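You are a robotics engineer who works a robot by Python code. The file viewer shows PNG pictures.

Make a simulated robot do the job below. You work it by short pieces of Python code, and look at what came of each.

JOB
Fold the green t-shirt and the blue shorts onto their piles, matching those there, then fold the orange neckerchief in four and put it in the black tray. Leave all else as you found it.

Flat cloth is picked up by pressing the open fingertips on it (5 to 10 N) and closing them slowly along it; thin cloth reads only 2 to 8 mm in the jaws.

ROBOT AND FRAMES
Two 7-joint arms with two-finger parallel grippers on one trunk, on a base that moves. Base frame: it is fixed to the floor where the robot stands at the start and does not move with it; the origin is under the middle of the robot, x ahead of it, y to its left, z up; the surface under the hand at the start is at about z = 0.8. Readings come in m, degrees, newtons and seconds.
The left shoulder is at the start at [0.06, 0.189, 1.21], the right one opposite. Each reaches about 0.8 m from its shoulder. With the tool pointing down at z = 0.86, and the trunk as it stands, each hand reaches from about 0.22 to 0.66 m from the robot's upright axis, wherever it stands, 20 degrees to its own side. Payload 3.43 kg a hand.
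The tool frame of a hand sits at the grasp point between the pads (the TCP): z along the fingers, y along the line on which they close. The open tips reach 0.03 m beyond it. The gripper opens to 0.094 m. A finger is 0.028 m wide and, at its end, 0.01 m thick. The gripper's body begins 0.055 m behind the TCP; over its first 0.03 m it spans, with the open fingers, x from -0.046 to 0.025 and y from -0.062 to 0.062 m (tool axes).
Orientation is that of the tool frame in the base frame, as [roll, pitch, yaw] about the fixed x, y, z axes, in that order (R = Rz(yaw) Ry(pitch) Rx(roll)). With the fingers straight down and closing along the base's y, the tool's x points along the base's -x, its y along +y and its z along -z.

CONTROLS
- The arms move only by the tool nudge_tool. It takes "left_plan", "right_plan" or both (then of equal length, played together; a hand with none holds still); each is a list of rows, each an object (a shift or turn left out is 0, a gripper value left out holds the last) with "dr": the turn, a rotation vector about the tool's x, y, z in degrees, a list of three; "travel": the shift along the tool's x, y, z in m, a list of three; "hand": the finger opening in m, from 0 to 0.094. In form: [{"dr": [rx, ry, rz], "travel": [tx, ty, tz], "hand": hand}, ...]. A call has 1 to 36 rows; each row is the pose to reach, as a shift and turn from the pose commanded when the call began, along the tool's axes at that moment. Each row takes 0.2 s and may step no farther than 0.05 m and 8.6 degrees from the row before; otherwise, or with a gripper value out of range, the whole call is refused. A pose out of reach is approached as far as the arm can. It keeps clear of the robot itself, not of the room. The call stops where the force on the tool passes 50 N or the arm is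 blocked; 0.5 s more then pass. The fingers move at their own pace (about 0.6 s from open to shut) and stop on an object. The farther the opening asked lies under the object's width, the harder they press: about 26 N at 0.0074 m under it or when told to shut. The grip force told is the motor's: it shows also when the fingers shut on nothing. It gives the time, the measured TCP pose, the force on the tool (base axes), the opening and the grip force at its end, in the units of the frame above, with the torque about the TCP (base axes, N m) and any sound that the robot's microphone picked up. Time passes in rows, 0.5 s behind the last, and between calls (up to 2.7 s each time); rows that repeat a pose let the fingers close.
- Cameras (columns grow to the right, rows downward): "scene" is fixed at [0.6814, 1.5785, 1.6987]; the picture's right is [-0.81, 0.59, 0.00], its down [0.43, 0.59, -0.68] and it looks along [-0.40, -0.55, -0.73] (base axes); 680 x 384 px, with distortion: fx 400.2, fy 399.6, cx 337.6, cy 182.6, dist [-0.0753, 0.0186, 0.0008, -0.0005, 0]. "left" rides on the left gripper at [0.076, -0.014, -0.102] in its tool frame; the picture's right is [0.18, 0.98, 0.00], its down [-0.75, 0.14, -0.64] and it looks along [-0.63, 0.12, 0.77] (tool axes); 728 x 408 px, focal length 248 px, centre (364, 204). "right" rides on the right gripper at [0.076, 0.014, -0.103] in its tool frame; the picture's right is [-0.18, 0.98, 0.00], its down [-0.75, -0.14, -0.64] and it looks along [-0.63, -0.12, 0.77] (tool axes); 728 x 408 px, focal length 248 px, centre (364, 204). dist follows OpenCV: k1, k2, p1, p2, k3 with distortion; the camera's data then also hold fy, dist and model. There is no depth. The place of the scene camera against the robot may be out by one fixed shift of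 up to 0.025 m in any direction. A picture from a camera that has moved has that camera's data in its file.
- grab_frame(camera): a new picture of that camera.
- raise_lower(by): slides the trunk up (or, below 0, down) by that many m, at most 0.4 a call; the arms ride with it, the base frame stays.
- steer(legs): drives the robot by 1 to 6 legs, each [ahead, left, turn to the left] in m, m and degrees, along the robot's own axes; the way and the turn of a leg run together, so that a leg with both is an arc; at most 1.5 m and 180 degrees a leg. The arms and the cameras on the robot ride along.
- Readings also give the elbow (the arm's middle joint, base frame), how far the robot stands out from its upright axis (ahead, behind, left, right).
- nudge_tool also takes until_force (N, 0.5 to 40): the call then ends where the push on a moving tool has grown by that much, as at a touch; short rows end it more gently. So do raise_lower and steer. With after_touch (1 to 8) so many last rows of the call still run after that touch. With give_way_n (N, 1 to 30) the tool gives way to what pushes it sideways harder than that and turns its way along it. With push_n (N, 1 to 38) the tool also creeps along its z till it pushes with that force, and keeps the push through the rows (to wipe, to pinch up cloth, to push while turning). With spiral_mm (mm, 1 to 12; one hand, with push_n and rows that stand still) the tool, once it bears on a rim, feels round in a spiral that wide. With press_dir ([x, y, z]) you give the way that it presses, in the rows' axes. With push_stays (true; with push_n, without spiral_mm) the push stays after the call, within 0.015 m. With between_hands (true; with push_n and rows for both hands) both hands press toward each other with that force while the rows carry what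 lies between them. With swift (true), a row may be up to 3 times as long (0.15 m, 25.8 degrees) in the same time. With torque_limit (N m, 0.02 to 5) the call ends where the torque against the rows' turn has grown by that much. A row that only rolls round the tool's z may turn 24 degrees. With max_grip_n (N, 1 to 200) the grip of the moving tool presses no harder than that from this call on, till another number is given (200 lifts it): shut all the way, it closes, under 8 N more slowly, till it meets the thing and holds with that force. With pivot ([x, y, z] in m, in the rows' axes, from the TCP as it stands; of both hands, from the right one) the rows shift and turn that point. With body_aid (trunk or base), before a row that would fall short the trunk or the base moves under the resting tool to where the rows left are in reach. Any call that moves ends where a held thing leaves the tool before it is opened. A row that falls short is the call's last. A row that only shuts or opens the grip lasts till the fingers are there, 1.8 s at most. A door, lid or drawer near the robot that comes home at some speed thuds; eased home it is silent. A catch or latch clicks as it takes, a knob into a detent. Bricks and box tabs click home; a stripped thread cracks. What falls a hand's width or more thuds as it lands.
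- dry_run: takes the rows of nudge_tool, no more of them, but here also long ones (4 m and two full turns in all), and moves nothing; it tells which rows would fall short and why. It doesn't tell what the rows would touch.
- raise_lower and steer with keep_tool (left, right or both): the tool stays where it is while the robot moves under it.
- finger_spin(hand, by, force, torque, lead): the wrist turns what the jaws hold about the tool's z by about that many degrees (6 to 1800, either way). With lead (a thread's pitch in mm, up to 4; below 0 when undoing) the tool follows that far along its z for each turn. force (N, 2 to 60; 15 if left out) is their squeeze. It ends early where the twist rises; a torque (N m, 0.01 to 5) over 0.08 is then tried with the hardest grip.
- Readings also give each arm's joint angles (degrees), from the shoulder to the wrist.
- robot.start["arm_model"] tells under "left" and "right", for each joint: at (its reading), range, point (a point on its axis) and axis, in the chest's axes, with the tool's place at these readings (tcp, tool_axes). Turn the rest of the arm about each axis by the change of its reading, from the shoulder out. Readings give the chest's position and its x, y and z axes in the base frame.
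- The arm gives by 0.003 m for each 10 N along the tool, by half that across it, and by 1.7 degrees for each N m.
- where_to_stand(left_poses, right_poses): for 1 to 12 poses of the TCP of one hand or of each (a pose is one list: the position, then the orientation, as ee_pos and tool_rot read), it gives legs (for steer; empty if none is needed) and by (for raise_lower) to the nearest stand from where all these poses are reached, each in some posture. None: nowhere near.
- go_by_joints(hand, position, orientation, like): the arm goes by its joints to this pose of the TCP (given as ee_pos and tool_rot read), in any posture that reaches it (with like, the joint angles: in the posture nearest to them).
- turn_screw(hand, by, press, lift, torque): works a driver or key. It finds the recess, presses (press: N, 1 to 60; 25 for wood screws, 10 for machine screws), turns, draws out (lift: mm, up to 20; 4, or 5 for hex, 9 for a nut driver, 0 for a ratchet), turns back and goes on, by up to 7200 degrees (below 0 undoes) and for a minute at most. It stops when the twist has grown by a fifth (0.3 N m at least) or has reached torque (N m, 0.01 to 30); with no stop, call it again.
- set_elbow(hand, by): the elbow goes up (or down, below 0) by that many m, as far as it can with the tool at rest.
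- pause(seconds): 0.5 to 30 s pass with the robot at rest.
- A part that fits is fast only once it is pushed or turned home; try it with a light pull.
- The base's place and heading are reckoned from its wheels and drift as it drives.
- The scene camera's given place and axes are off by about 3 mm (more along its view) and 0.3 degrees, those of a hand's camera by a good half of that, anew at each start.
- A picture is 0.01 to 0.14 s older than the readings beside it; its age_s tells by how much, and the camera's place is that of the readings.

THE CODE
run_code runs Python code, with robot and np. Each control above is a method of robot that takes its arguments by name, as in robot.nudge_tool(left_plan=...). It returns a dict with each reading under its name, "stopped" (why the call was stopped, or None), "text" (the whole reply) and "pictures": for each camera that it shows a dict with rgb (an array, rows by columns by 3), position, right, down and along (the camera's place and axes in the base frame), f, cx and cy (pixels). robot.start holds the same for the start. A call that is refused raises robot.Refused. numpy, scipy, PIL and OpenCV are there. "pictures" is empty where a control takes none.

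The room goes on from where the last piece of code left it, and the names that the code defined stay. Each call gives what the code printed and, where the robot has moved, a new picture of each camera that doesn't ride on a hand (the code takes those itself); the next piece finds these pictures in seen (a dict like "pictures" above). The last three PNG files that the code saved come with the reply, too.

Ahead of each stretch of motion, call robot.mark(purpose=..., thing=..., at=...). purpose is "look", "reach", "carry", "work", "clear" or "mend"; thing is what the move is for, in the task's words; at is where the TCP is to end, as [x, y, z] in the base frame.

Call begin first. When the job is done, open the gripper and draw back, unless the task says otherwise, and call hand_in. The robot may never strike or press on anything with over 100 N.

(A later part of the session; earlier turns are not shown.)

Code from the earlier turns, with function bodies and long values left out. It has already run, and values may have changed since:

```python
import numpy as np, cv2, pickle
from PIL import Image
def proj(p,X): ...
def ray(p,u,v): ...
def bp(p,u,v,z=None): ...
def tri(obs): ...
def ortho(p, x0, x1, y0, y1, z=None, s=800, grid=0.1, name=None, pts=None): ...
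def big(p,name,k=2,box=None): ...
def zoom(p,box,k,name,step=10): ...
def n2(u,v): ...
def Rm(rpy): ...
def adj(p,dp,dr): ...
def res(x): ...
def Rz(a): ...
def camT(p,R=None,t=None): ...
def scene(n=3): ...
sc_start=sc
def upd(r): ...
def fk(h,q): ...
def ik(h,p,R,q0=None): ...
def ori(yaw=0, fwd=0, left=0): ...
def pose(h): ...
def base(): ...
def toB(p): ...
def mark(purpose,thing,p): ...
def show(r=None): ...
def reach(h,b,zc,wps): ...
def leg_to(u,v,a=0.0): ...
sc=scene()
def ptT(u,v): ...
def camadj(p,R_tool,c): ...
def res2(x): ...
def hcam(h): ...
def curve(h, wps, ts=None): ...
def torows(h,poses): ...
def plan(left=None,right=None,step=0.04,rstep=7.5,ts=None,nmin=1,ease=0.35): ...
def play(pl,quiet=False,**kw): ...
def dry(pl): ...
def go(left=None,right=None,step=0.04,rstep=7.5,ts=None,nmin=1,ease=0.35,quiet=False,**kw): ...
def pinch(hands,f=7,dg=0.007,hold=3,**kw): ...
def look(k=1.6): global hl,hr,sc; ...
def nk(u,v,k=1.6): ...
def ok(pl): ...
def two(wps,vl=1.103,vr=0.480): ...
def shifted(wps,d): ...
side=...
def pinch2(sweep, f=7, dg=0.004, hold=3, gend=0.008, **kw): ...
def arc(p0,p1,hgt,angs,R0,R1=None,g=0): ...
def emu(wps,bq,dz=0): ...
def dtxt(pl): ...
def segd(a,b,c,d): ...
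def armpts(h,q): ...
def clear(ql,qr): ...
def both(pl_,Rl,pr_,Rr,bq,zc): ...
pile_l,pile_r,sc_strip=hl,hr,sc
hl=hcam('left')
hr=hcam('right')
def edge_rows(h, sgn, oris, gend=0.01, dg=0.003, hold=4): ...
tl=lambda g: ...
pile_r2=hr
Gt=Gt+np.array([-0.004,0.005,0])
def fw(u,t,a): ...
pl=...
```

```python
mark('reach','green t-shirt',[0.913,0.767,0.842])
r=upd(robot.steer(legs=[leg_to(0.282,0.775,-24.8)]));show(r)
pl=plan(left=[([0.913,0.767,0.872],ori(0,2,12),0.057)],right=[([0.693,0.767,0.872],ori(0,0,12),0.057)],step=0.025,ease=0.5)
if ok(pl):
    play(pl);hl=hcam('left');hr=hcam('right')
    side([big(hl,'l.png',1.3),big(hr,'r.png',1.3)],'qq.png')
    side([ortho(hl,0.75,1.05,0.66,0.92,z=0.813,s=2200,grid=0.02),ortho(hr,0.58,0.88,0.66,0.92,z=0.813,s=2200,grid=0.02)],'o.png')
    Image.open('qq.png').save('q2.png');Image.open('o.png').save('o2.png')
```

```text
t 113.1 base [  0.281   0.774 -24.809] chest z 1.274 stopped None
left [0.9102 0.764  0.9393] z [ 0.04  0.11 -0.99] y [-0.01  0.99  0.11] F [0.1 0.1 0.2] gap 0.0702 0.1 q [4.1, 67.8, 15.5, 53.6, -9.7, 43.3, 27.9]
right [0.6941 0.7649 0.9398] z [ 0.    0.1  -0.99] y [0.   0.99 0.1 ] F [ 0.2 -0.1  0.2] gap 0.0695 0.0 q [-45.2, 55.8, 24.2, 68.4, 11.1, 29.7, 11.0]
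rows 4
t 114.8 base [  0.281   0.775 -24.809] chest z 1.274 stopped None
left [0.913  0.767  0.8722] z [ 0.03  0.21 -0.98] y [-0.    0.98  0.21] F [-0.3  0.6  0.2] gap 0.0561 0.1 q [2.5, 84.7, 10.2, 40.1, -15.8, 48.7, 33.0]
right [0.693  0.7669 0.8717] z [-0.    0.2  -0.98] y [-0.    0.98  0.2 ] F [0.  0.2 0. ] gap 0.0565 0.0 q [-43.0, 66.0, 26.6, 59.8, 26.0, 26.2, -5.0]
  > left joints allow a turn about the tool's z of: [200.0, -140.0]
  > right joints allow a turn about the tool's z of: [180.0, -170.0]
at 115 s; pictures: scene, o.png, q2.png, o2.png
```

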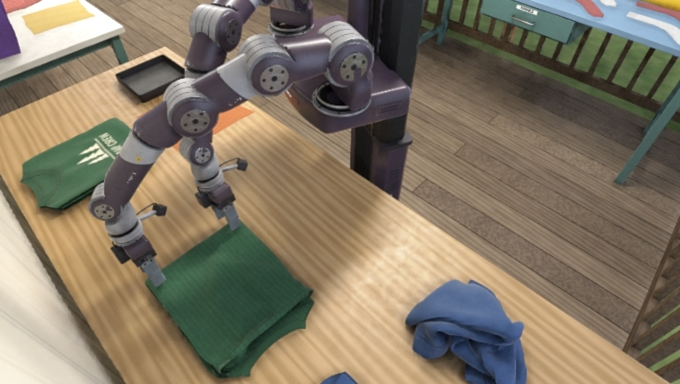

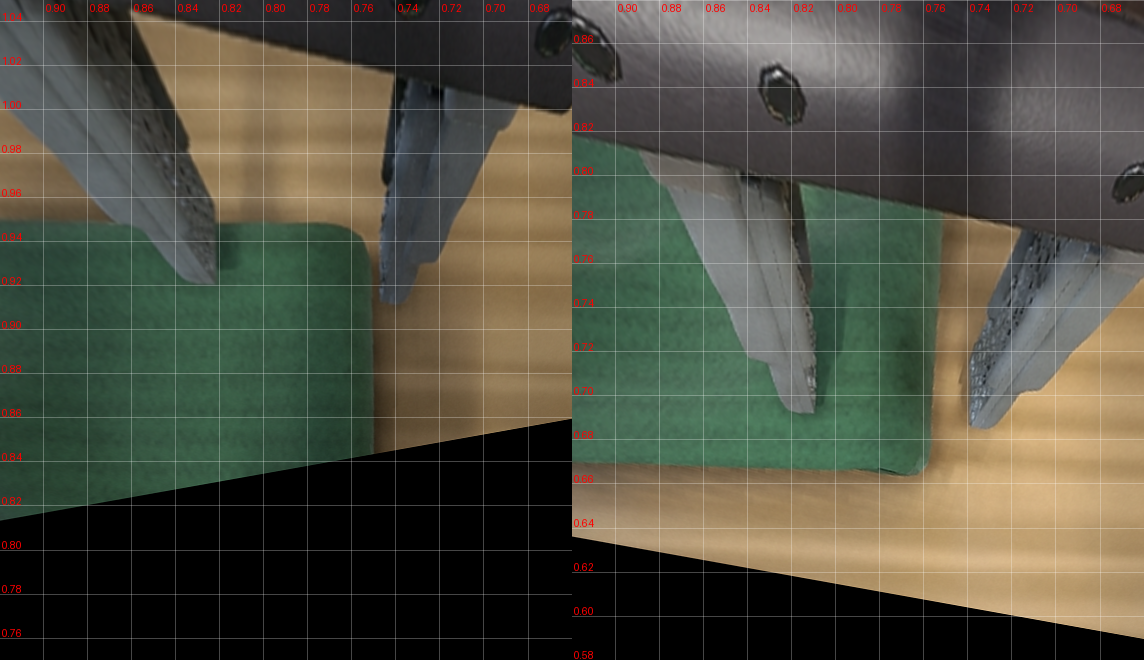

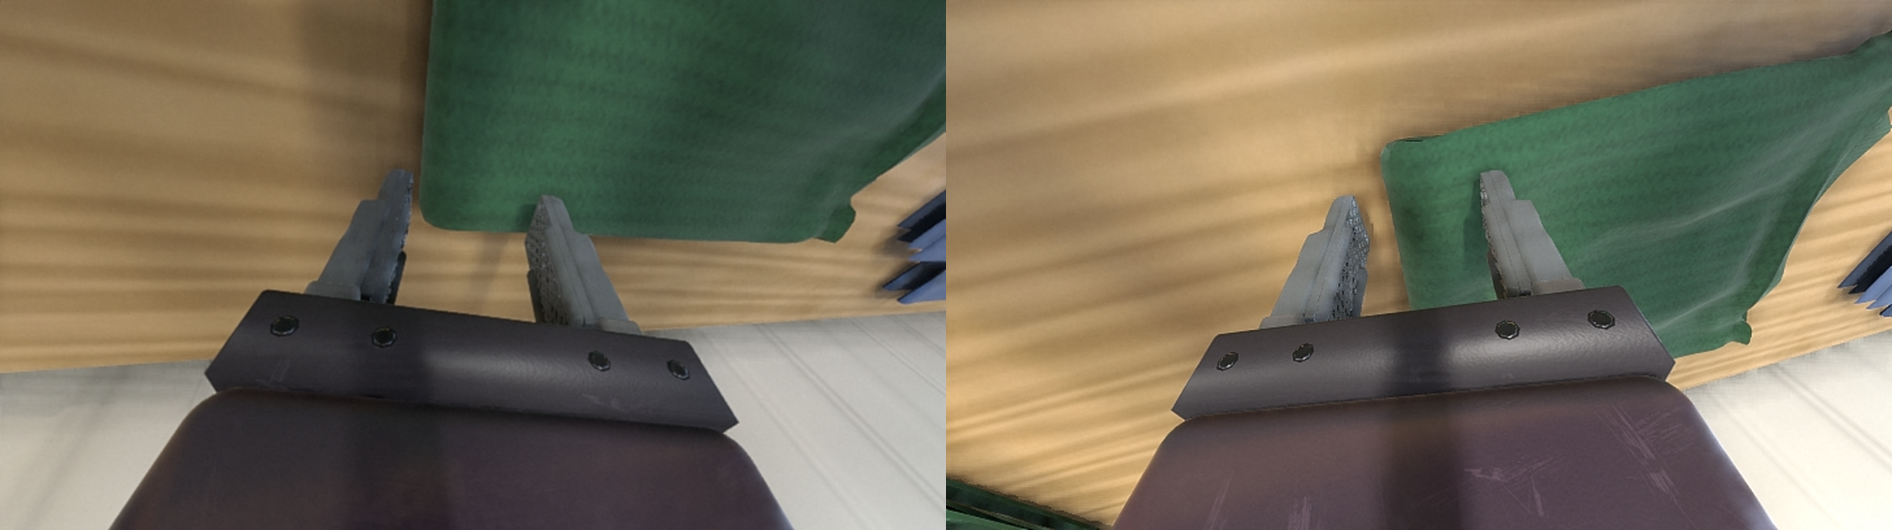

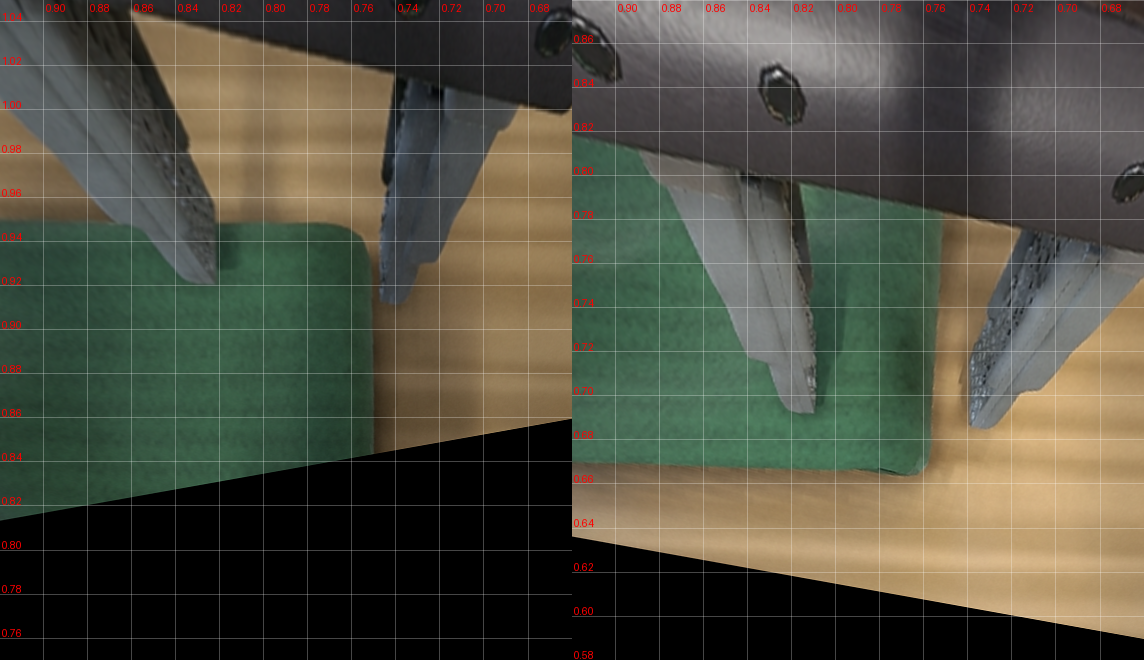

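```python
go(left=[([0.912,0.767,0.8425],ori(0,3,12))],right=[([0.694,0.772,0.8425],ori(0,0,12))],step=0.009,ease=0.5)
for cap in(18,16,14,12):
    tl=lambda g: min(cap,max(12,np.degrees(np.arcsin(0.0125/(g+0.01)))))
    pl={'left':edge_rows('left',1,lambda g:ori(0,3,tl(g)),gend=0.014),'right':edge_rows('right',1,lambda g:ori(0,0,tl(g)),gend=0.014)}
    n=min(len(v) for v in pl.values()); pl={h:v[len(v)-n:] for h,v in pl.items()}
    if ok(pl):
        print(cap);play(pl,push_n=9);look();break
```

```text
rows 5
t 116.2 base [  0.281   0.775 -24.809] chest z 1.2741 stopped None
left [0.9122 0.7669 0.8425] z [ 0.05  0.21 -0.98] y [-0.01  0.98  0.21] F [-0.4  0.5  0.4] gap 0.0561 0.3 q [2.2, 90.8, 8.7, 35.6, -16.9, 47.8, 34.4]
right [0.694  0.7725 0.8432] z [ 0.    0.21 -0.98] y [-0.    0.98  0.21] F [ 0.1 -0.   0.2] gap 0.0565 0.2 q [-43.5, 72.0, 25.3, 55.0, 26.8, 25.9, -5.4]
  > left joints allow a turn about the tool's z of: [200.0, -140.0]
  > right joints allow a turn about the tool's z of: [180.0, -170.0]
18
rows 20
t 120.3 base [  0.281   0.775 -24.809] chest z 1.2743 stopped None
left [0.9126 0.7862 0.84  ] z [ 0.05  0.31 -0.95] y [-0.    0.95  0.31] F [-1.5 -0.2  9.9] gap 0.013 25.7 q [2.2, 95.4, 5.8, 31.9, -22.5, 53.4, 36.7]
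right [0.6952 0.793  0.8404] z [ 0.01  0.31 -0.95] y [0.01 0.95 0.31] F [ 0.9 -0.8  8.1] gap 0.009 26.0 q [-43.4, 73.3, 27.6, 50.4, 38.9, 27.8, -15.5]
  > left joints allow a turn about the tool's z of: [210.0, -130.0]
  > right joints allow a turn about the tool's z of: [190.0, -170.0]
at 120 s; pictures: scene, l.png, r.png, s.png
```

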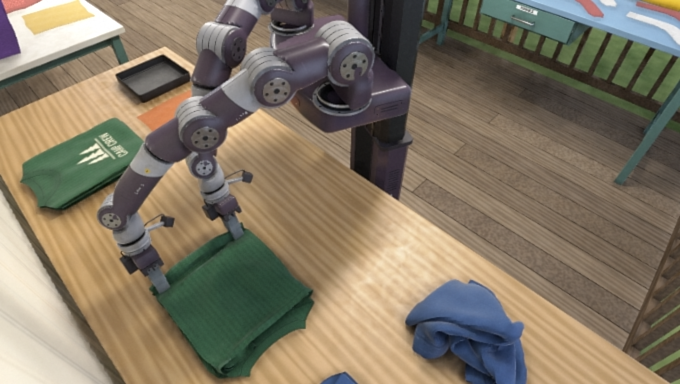

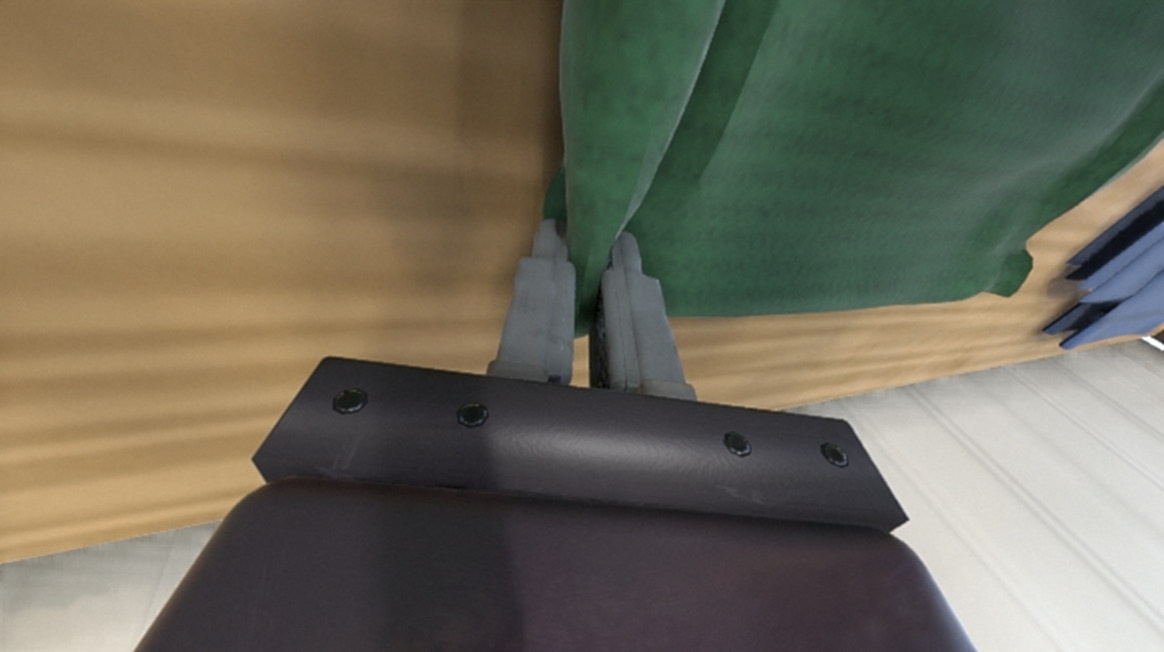

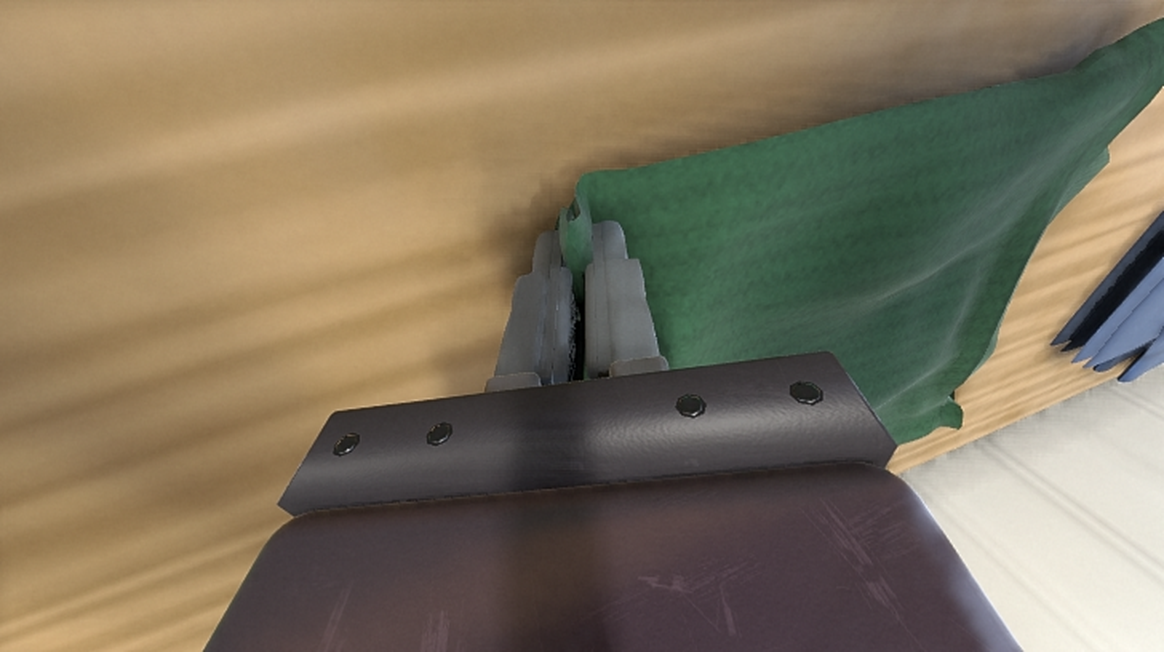

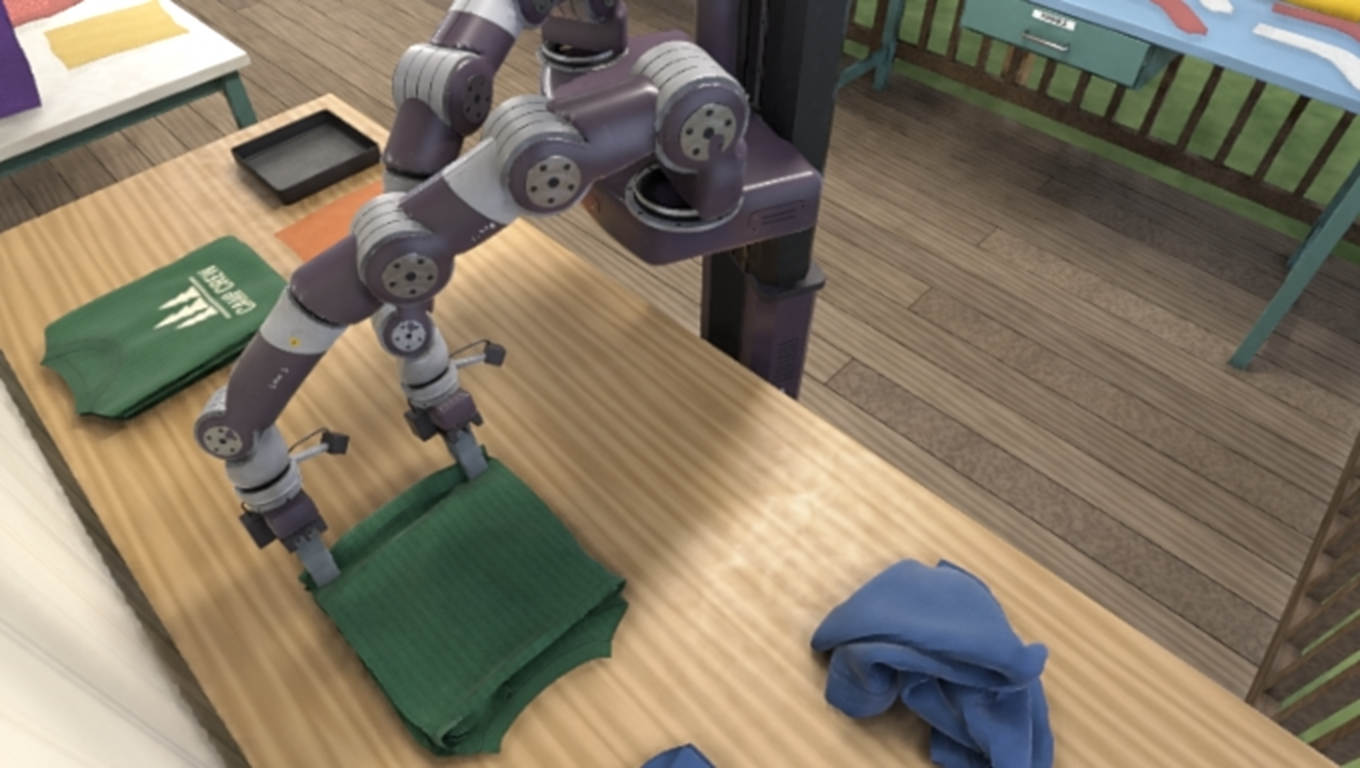

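```python
mark('carry','green t-shirt',[0.72,0.338,0.875])
r=upd(robot.raise_lower(by=0.135))
HW=0.109
def pair(c,z,phi,lean=0,fw=0,g=0):
    d=np.array([np.cos(np.radians(phi)),np.sin(np.radians(phi)),0])*HW; c=np.array([c[0],c[1],z])
    R=Rz(np.radians(phi))@ori(0,fw,lean)
    return (c+d,R,g),(c-d,R,g)
def pairs(ws): 
    o=[pair(*w) for w in ws]; return dict(left=[a for a,b in o],right=[b for a,b in o])
ws=[((0.803,0.805),1.06,0,10,1),((0.795,0.79),1.15,3,3,3),((0.775,0.745),1.21,17,0,3),((0.745,0.67),1.235,40,0,1),((0.715,0.60),1.24,58,0,0),((0.708,0.578),1.24,65,0,0)]
pl=plan(**pairs(ws),ts=[1,2,3,4,5,5.5],step=0.028,rstep=5,ease=0.6)
if ok(pl):
    play(pl);look()
```

```text
rows 40
t 132.8 base [  0.281   0.775 -24.809] chest z 1.4109 stopped None
left [0.7542 0.6772 1.2402] z [ 0.01  0.   -1.  ] y [-0.91  0.42 -0.  ] F [-0.6  0.2 -0.7] gap 0.0106 20.8 q [-11.5, 24.3, 28.1, 86.0, -0.6, 41.3, 101.5]
right [0.6616 0.4788 1.24  ] z [ 0.  0. -1.] y [-0.9   0.43 -0.  ] F [ 0.4  0.2 -0.9] gap 0.0079 24.3 q [-10.5, 25.7, 24.8, 89.0, 0.4, 40.3, -79.2]
  > left joints allow a turn about the tool's z of: [270.0, -70.0]
  > right joints allow a turn about the tool's z of: [250.0, -90.0]
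at 134 s; pictures: scene, l.png, r.png, s.png
```

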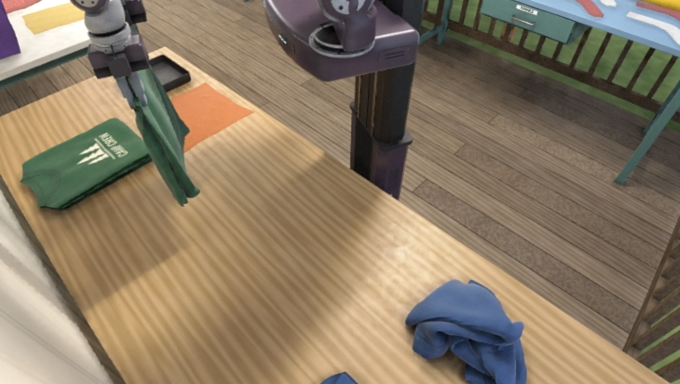

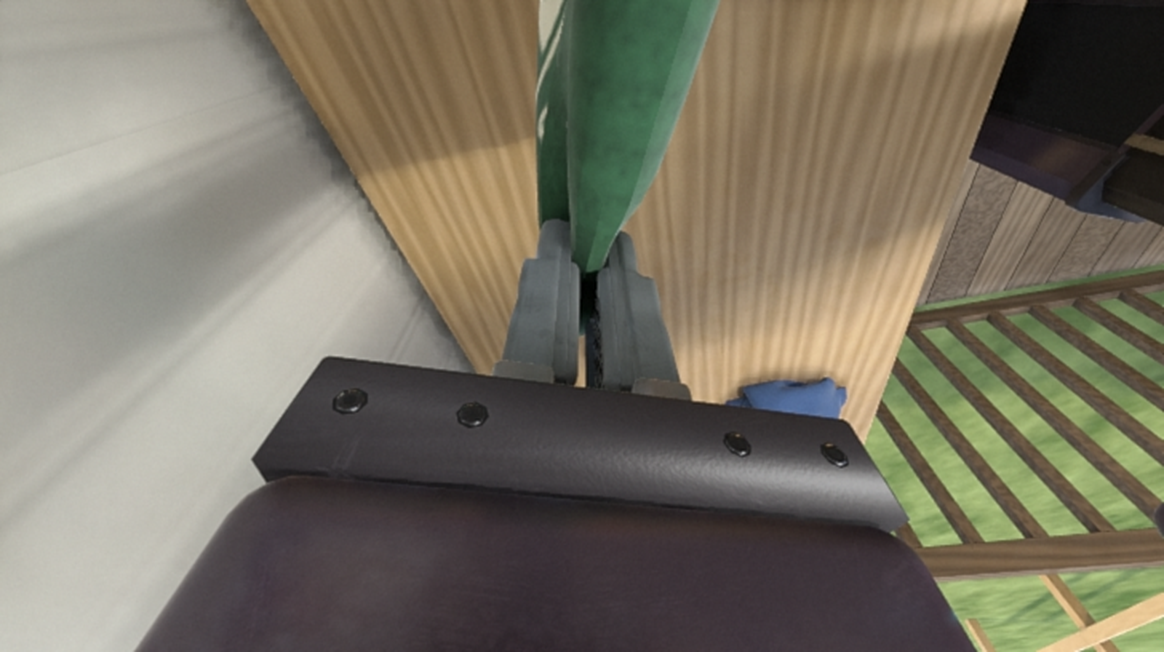

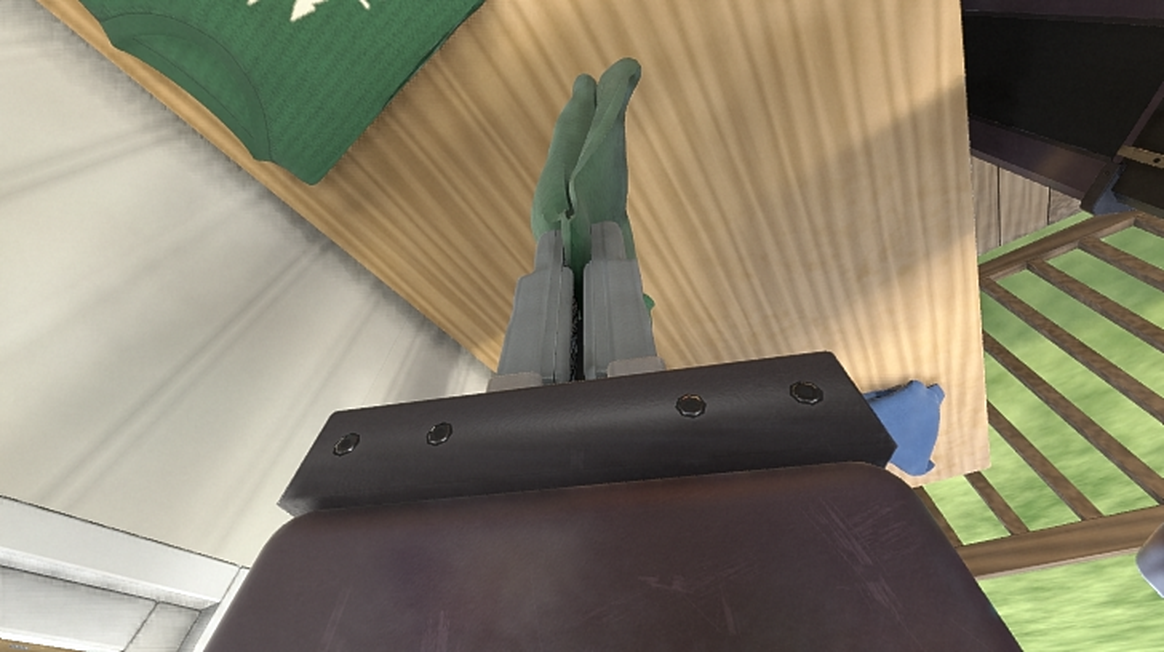

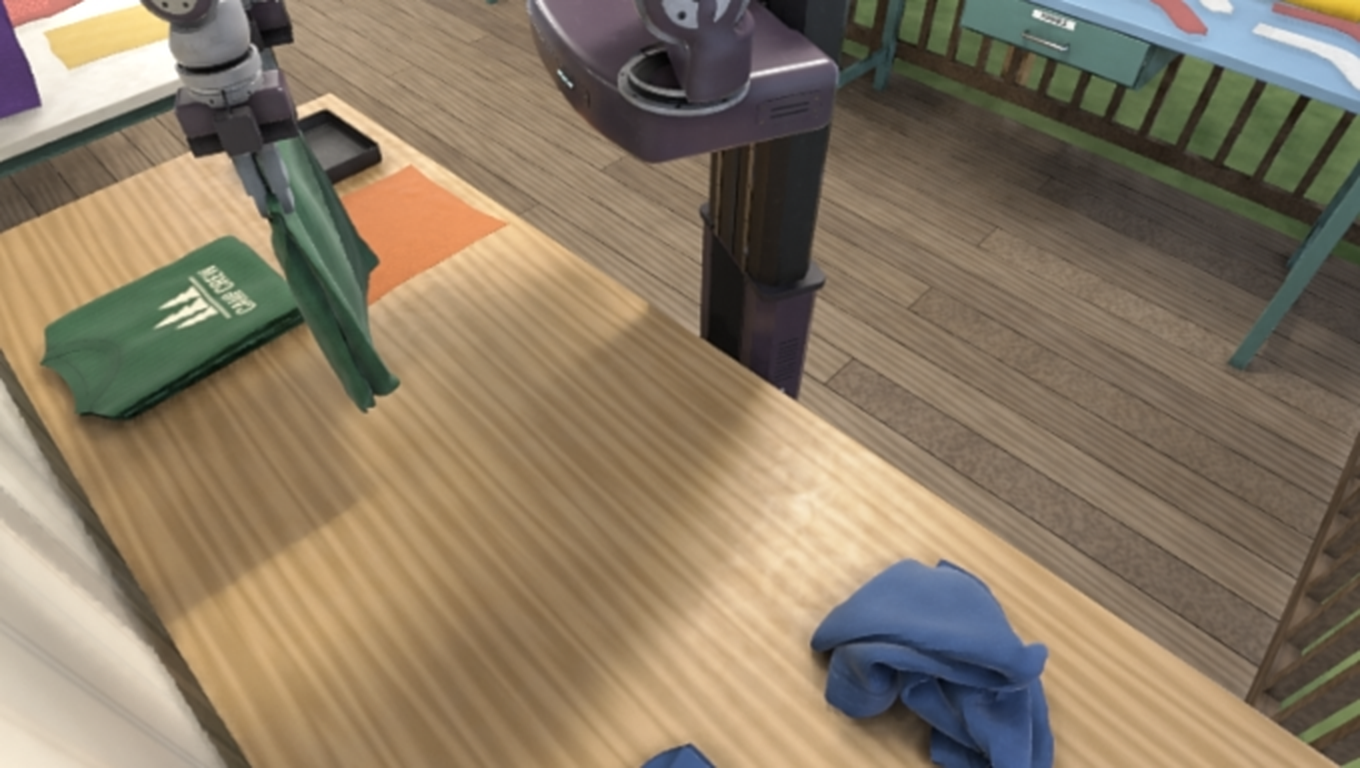

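```python
d=ray(sc,*n2(368,408)); print([np.round(sc['position']+d*(v-sc['position'][1])/d[1],3) for v in(0.64,0.67,0.70,0.72)])
zoom(pile_r2,(30,100,330,310),5,'a.png')
zoom(sc_start,(10,105,170,220),9,'b.png')
```

```text
[array([0.745, 0.64 , 0.854]), array([0.753, 0.67 , 0.886]), array([0.761, 0.7  , 0.918]), array([0.767, 0.72 , 0.939])]
at 134 s; pictures: a.png, b.png
```

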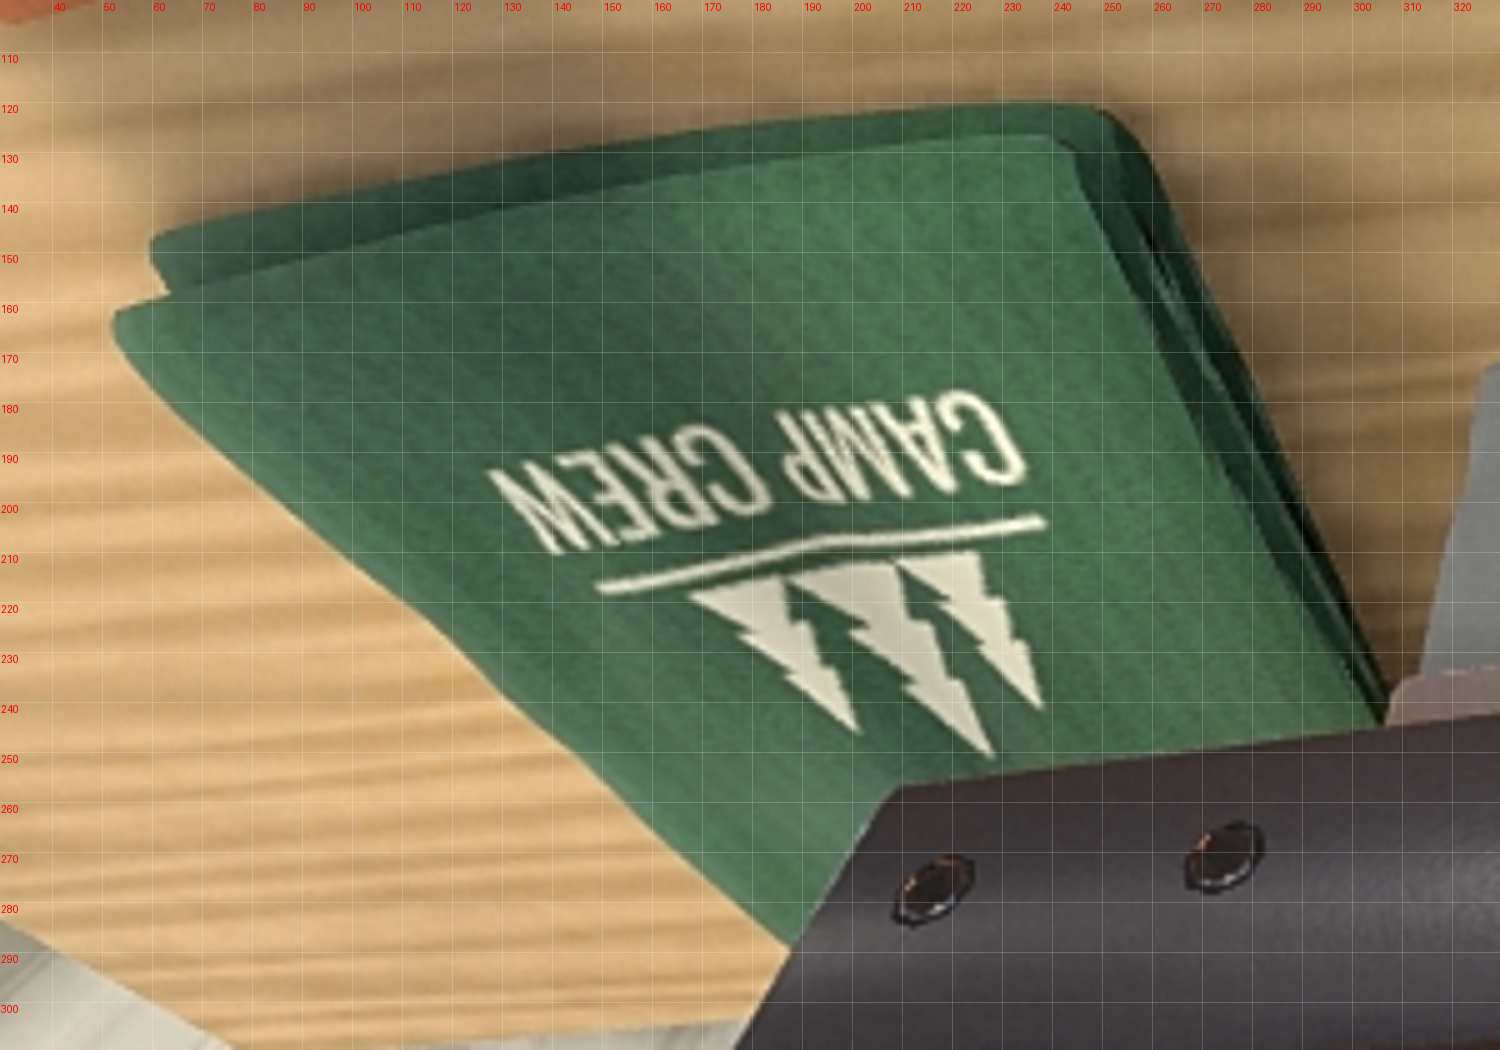

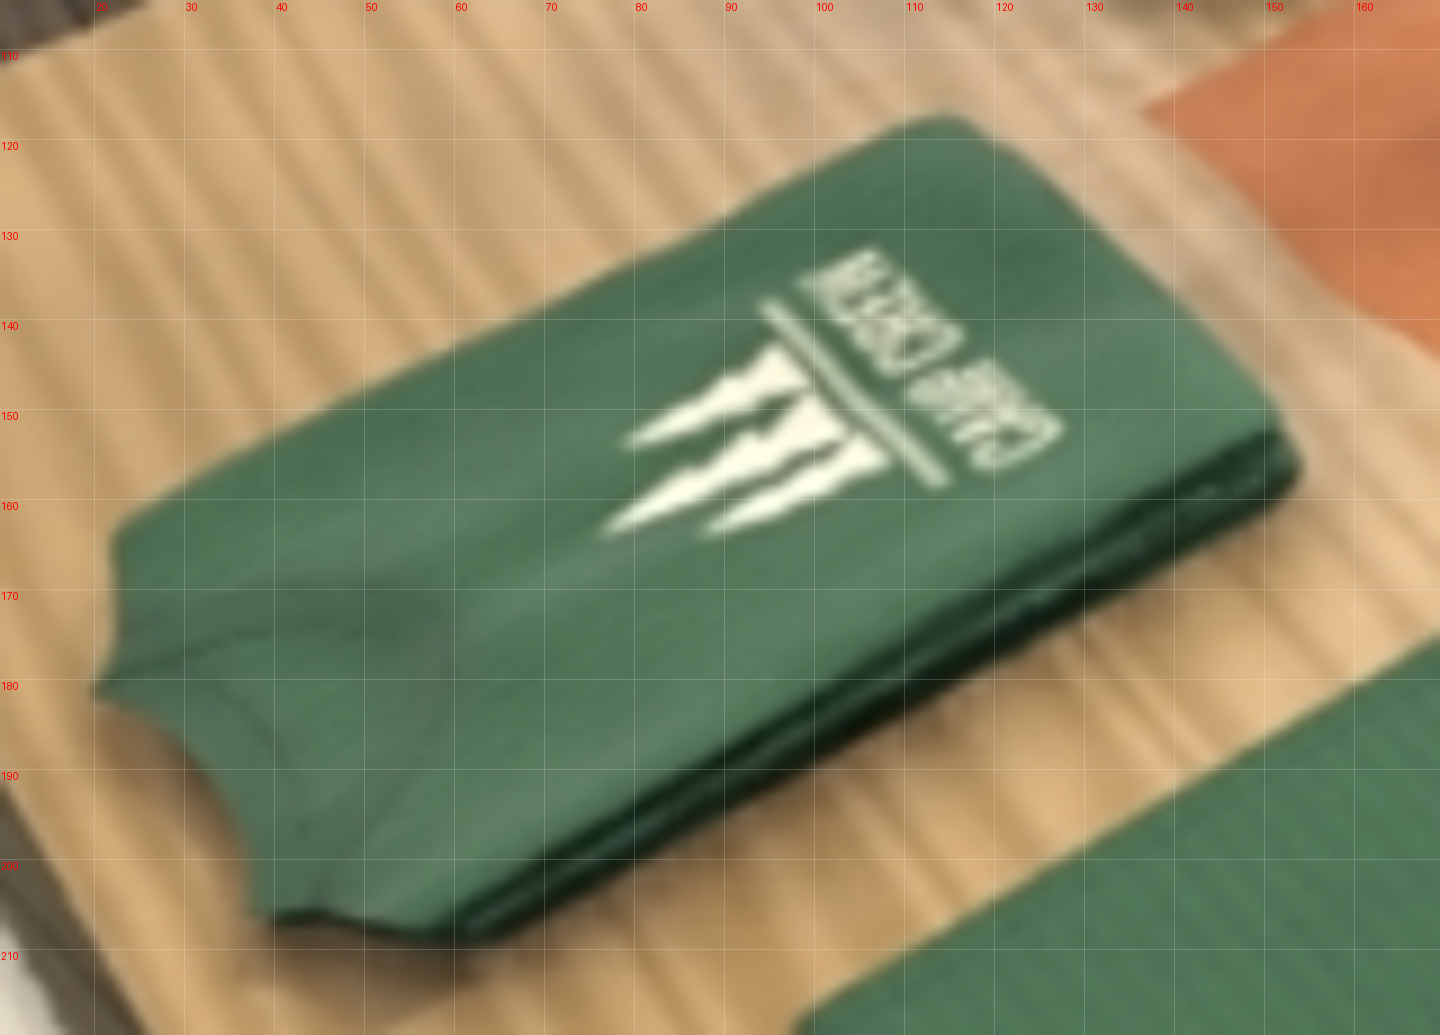

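```python
for a,b_ in[((148.5,217.5),(94,138.5)),((238.5,204),(114.5,158.7)),((228.5,251.5),(75.5,164.3)),((202,246.5),(78,154.3)),((238.5,242),(87,164.2))]:
    X,e=tri([(pile_r2,*a),(sc_start,*b_)]);print(np.round(X,3),e)
for a,b_ in[(nk(112,45),(19.5,181.5)),(nk(258,160),(37.5,206.5)),(nk(312,184),(58,208.5)),(nk(293,22),(75.5,164.3))]:
    X,e=tri([(hr,*a),(sc_start,*b_)]);print(np.round(X,3),e)
side([ortho(sc,0.62,1.12,0.03,0.45,z=0.845,s=1300,grid=0.05),ortho(pile_r2,0.62,1.12,0.03,0.45,z=0.845,s=1300,grid=0.05),ortho(pile_r,0.62,1.12,0.03,0.45,z=0.845,s=1300,grid=0.05)],'o.png')
```

```text
[0.801 0.138 0.83 ] [array([ 2. , -1.3]), array([-0.6, -0.8])]
[0.797 0.292 0.833] [array([ 1.2, -1.4]), array([-0.7, -0.5])]
[0.896 0.218 0.829] [array([ 1.2, -1.2]), array([-0.7, -0.6])]
[0.872 0.185 0.834] [array([ 1.1, -1. ]), array([-0.5, -0.5])]
[0.871 0.253 0.835] [array([ 1.2, -1.3]), array([-0.7, -0.6])]
[1.056 0.147 0.821] [array([ 4.6, -0.1]), array([-2.1, -0.8])]
[1.05  0.299 0.821] [array([ 2.5, -0.5]), array([-1.7, -0.4])]
[1.012 0.359 0.83 ] [array([ 4.2, -0.9]), array([-3.2, -0.6])]
[0.888 0.245 0.835] [array([-8.3,  1.3]), array([4.5, 0.7])]
at 134 s; pictures: o.png
```

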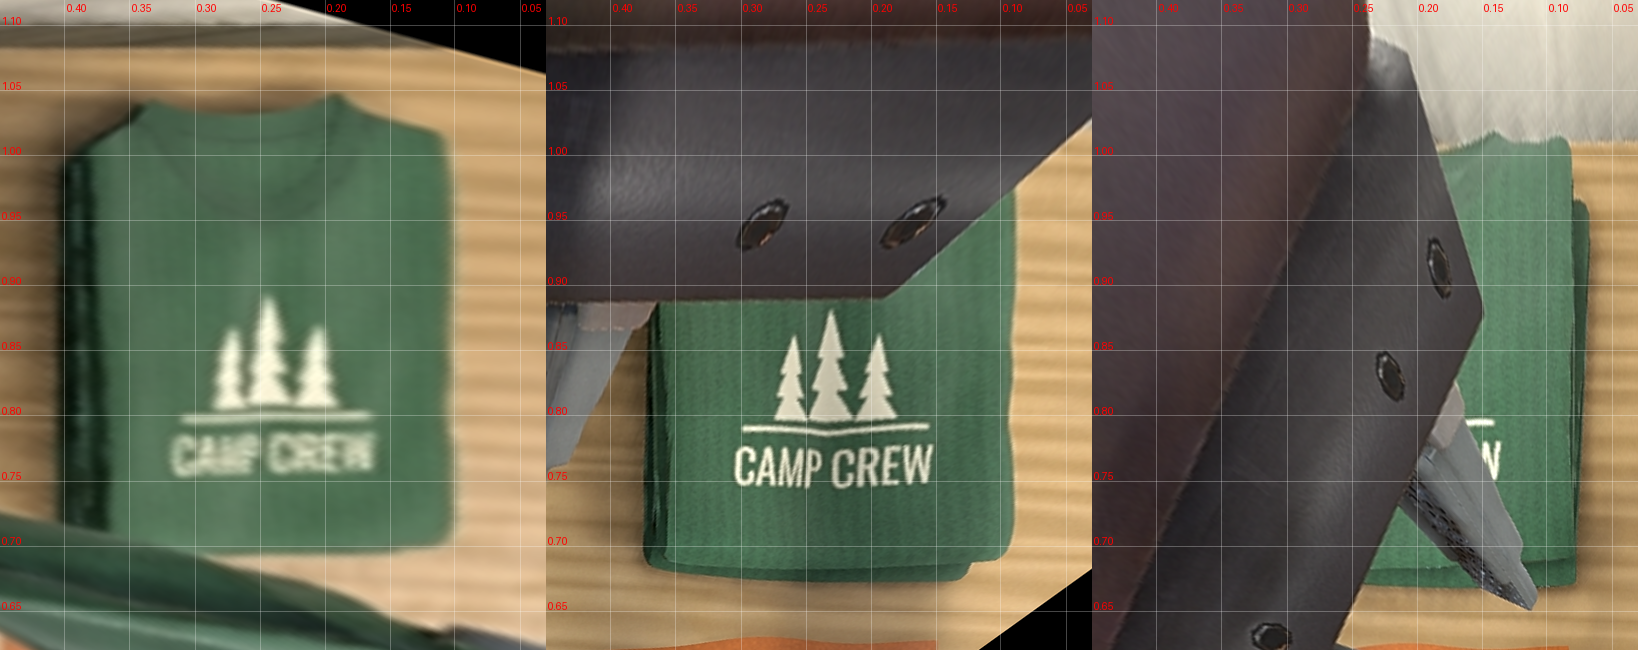

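```python
r=upd(robot.steer(legs=[leg_to(0.305,0.22,0)]));show(r);look()
ortho(hr,0.25,1.12,-0.3,0.5,z=0.803,s=1100,grid=0.05,name='o.png')
```

```text
t 138.2 base [ 0.297  0.222 -0.409] chest z 1.4113 stopped None
left [0.773  0.3264 1.2401] z [ 0.    0.01 -1.  ] y [-1.    0.01 -0.  ] F [-0.6  0.1 -0.8] gap 0.0101 19.7 q [-11.5, 24.2, 28.2, 86.1, -0.6, 41.3, 101.5]
right [0.7706 0.1073 1.2401] z [ 0.    0.01 -1.  ] y [-1.    0.02 -0.  ] F [ 0.6  0.5 -0.6] gap 0.0079 24.5 q [-10.5, 25.6, 24.8, 89.1, 0.4, 40.3, -79.2]
at 139 s; pictures: scene, r.png, s.png, o.png
```

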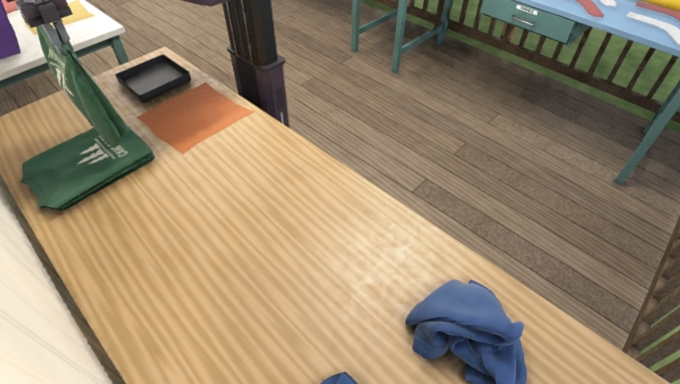

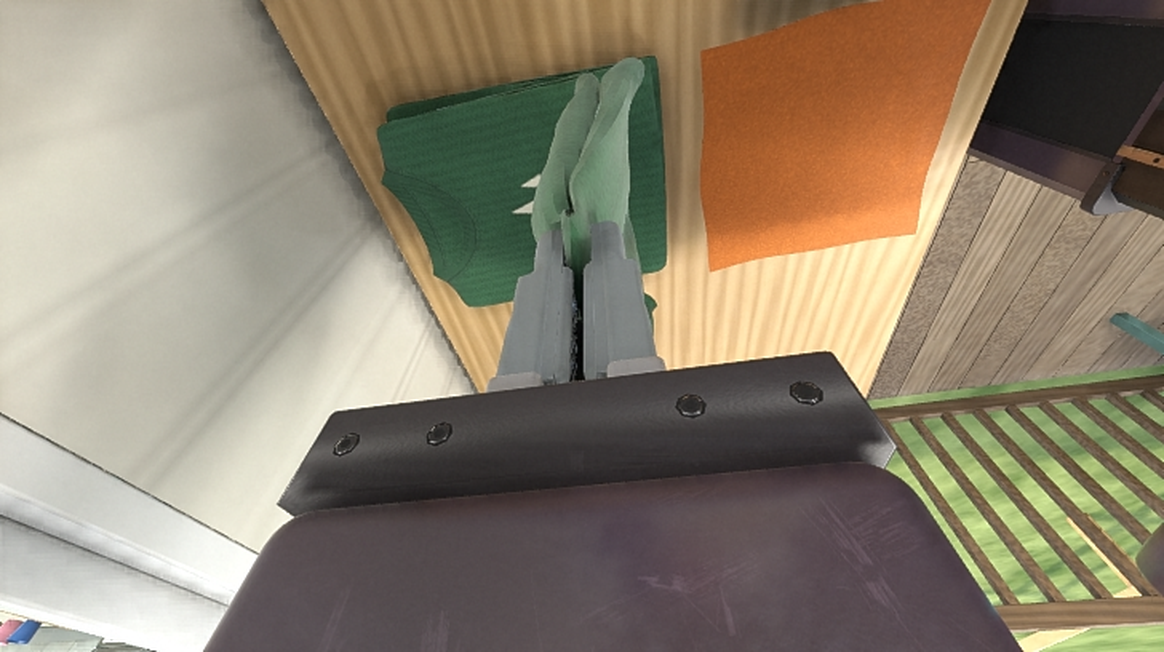

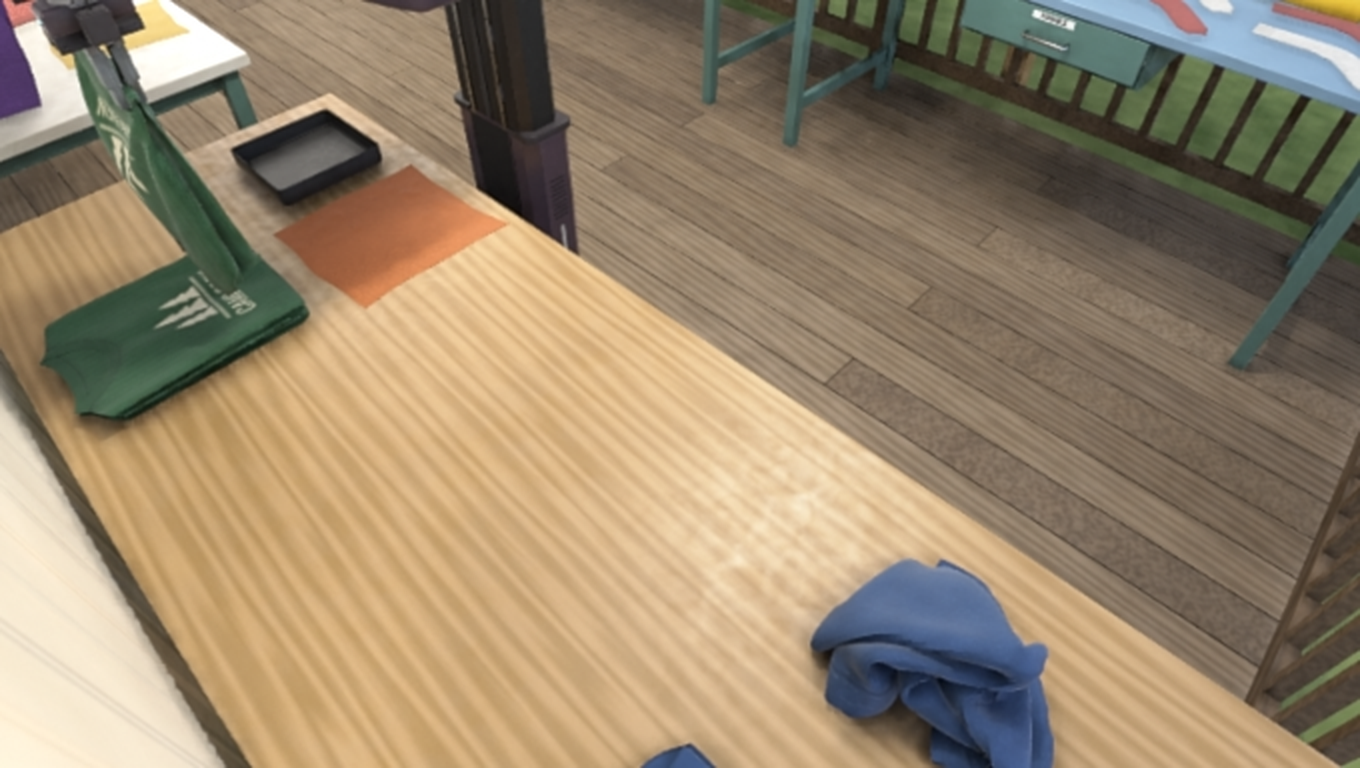

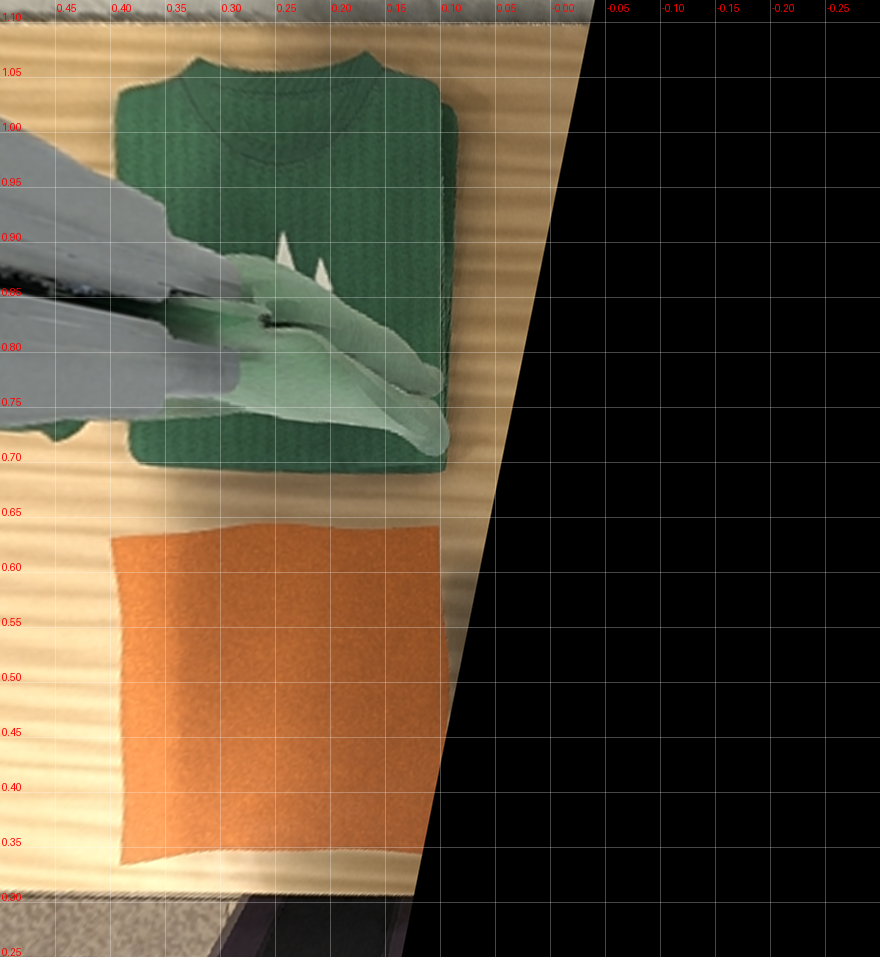

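```python
ortho(hl,0.25,1.12,0.1,0.9,z=0.803,s=1100,grid=0.05,name='o.png')
zoom(sc,(0,0,170,170),7,'a.png')
for h in('left','right'):
    p,R=pose(h); print(h,proj(sc,p+R@[0,0,0.03]),proj(sc,p))
big(hl,'l.png',1.6)
```

```text
left [69.42214684 50.95160764] [63.81356428 39.79063276]
right [41.48281262 24.59543232] [35.96361852 14.17358839]
at 139 s; pictures: o.png, a.png, l.png
```

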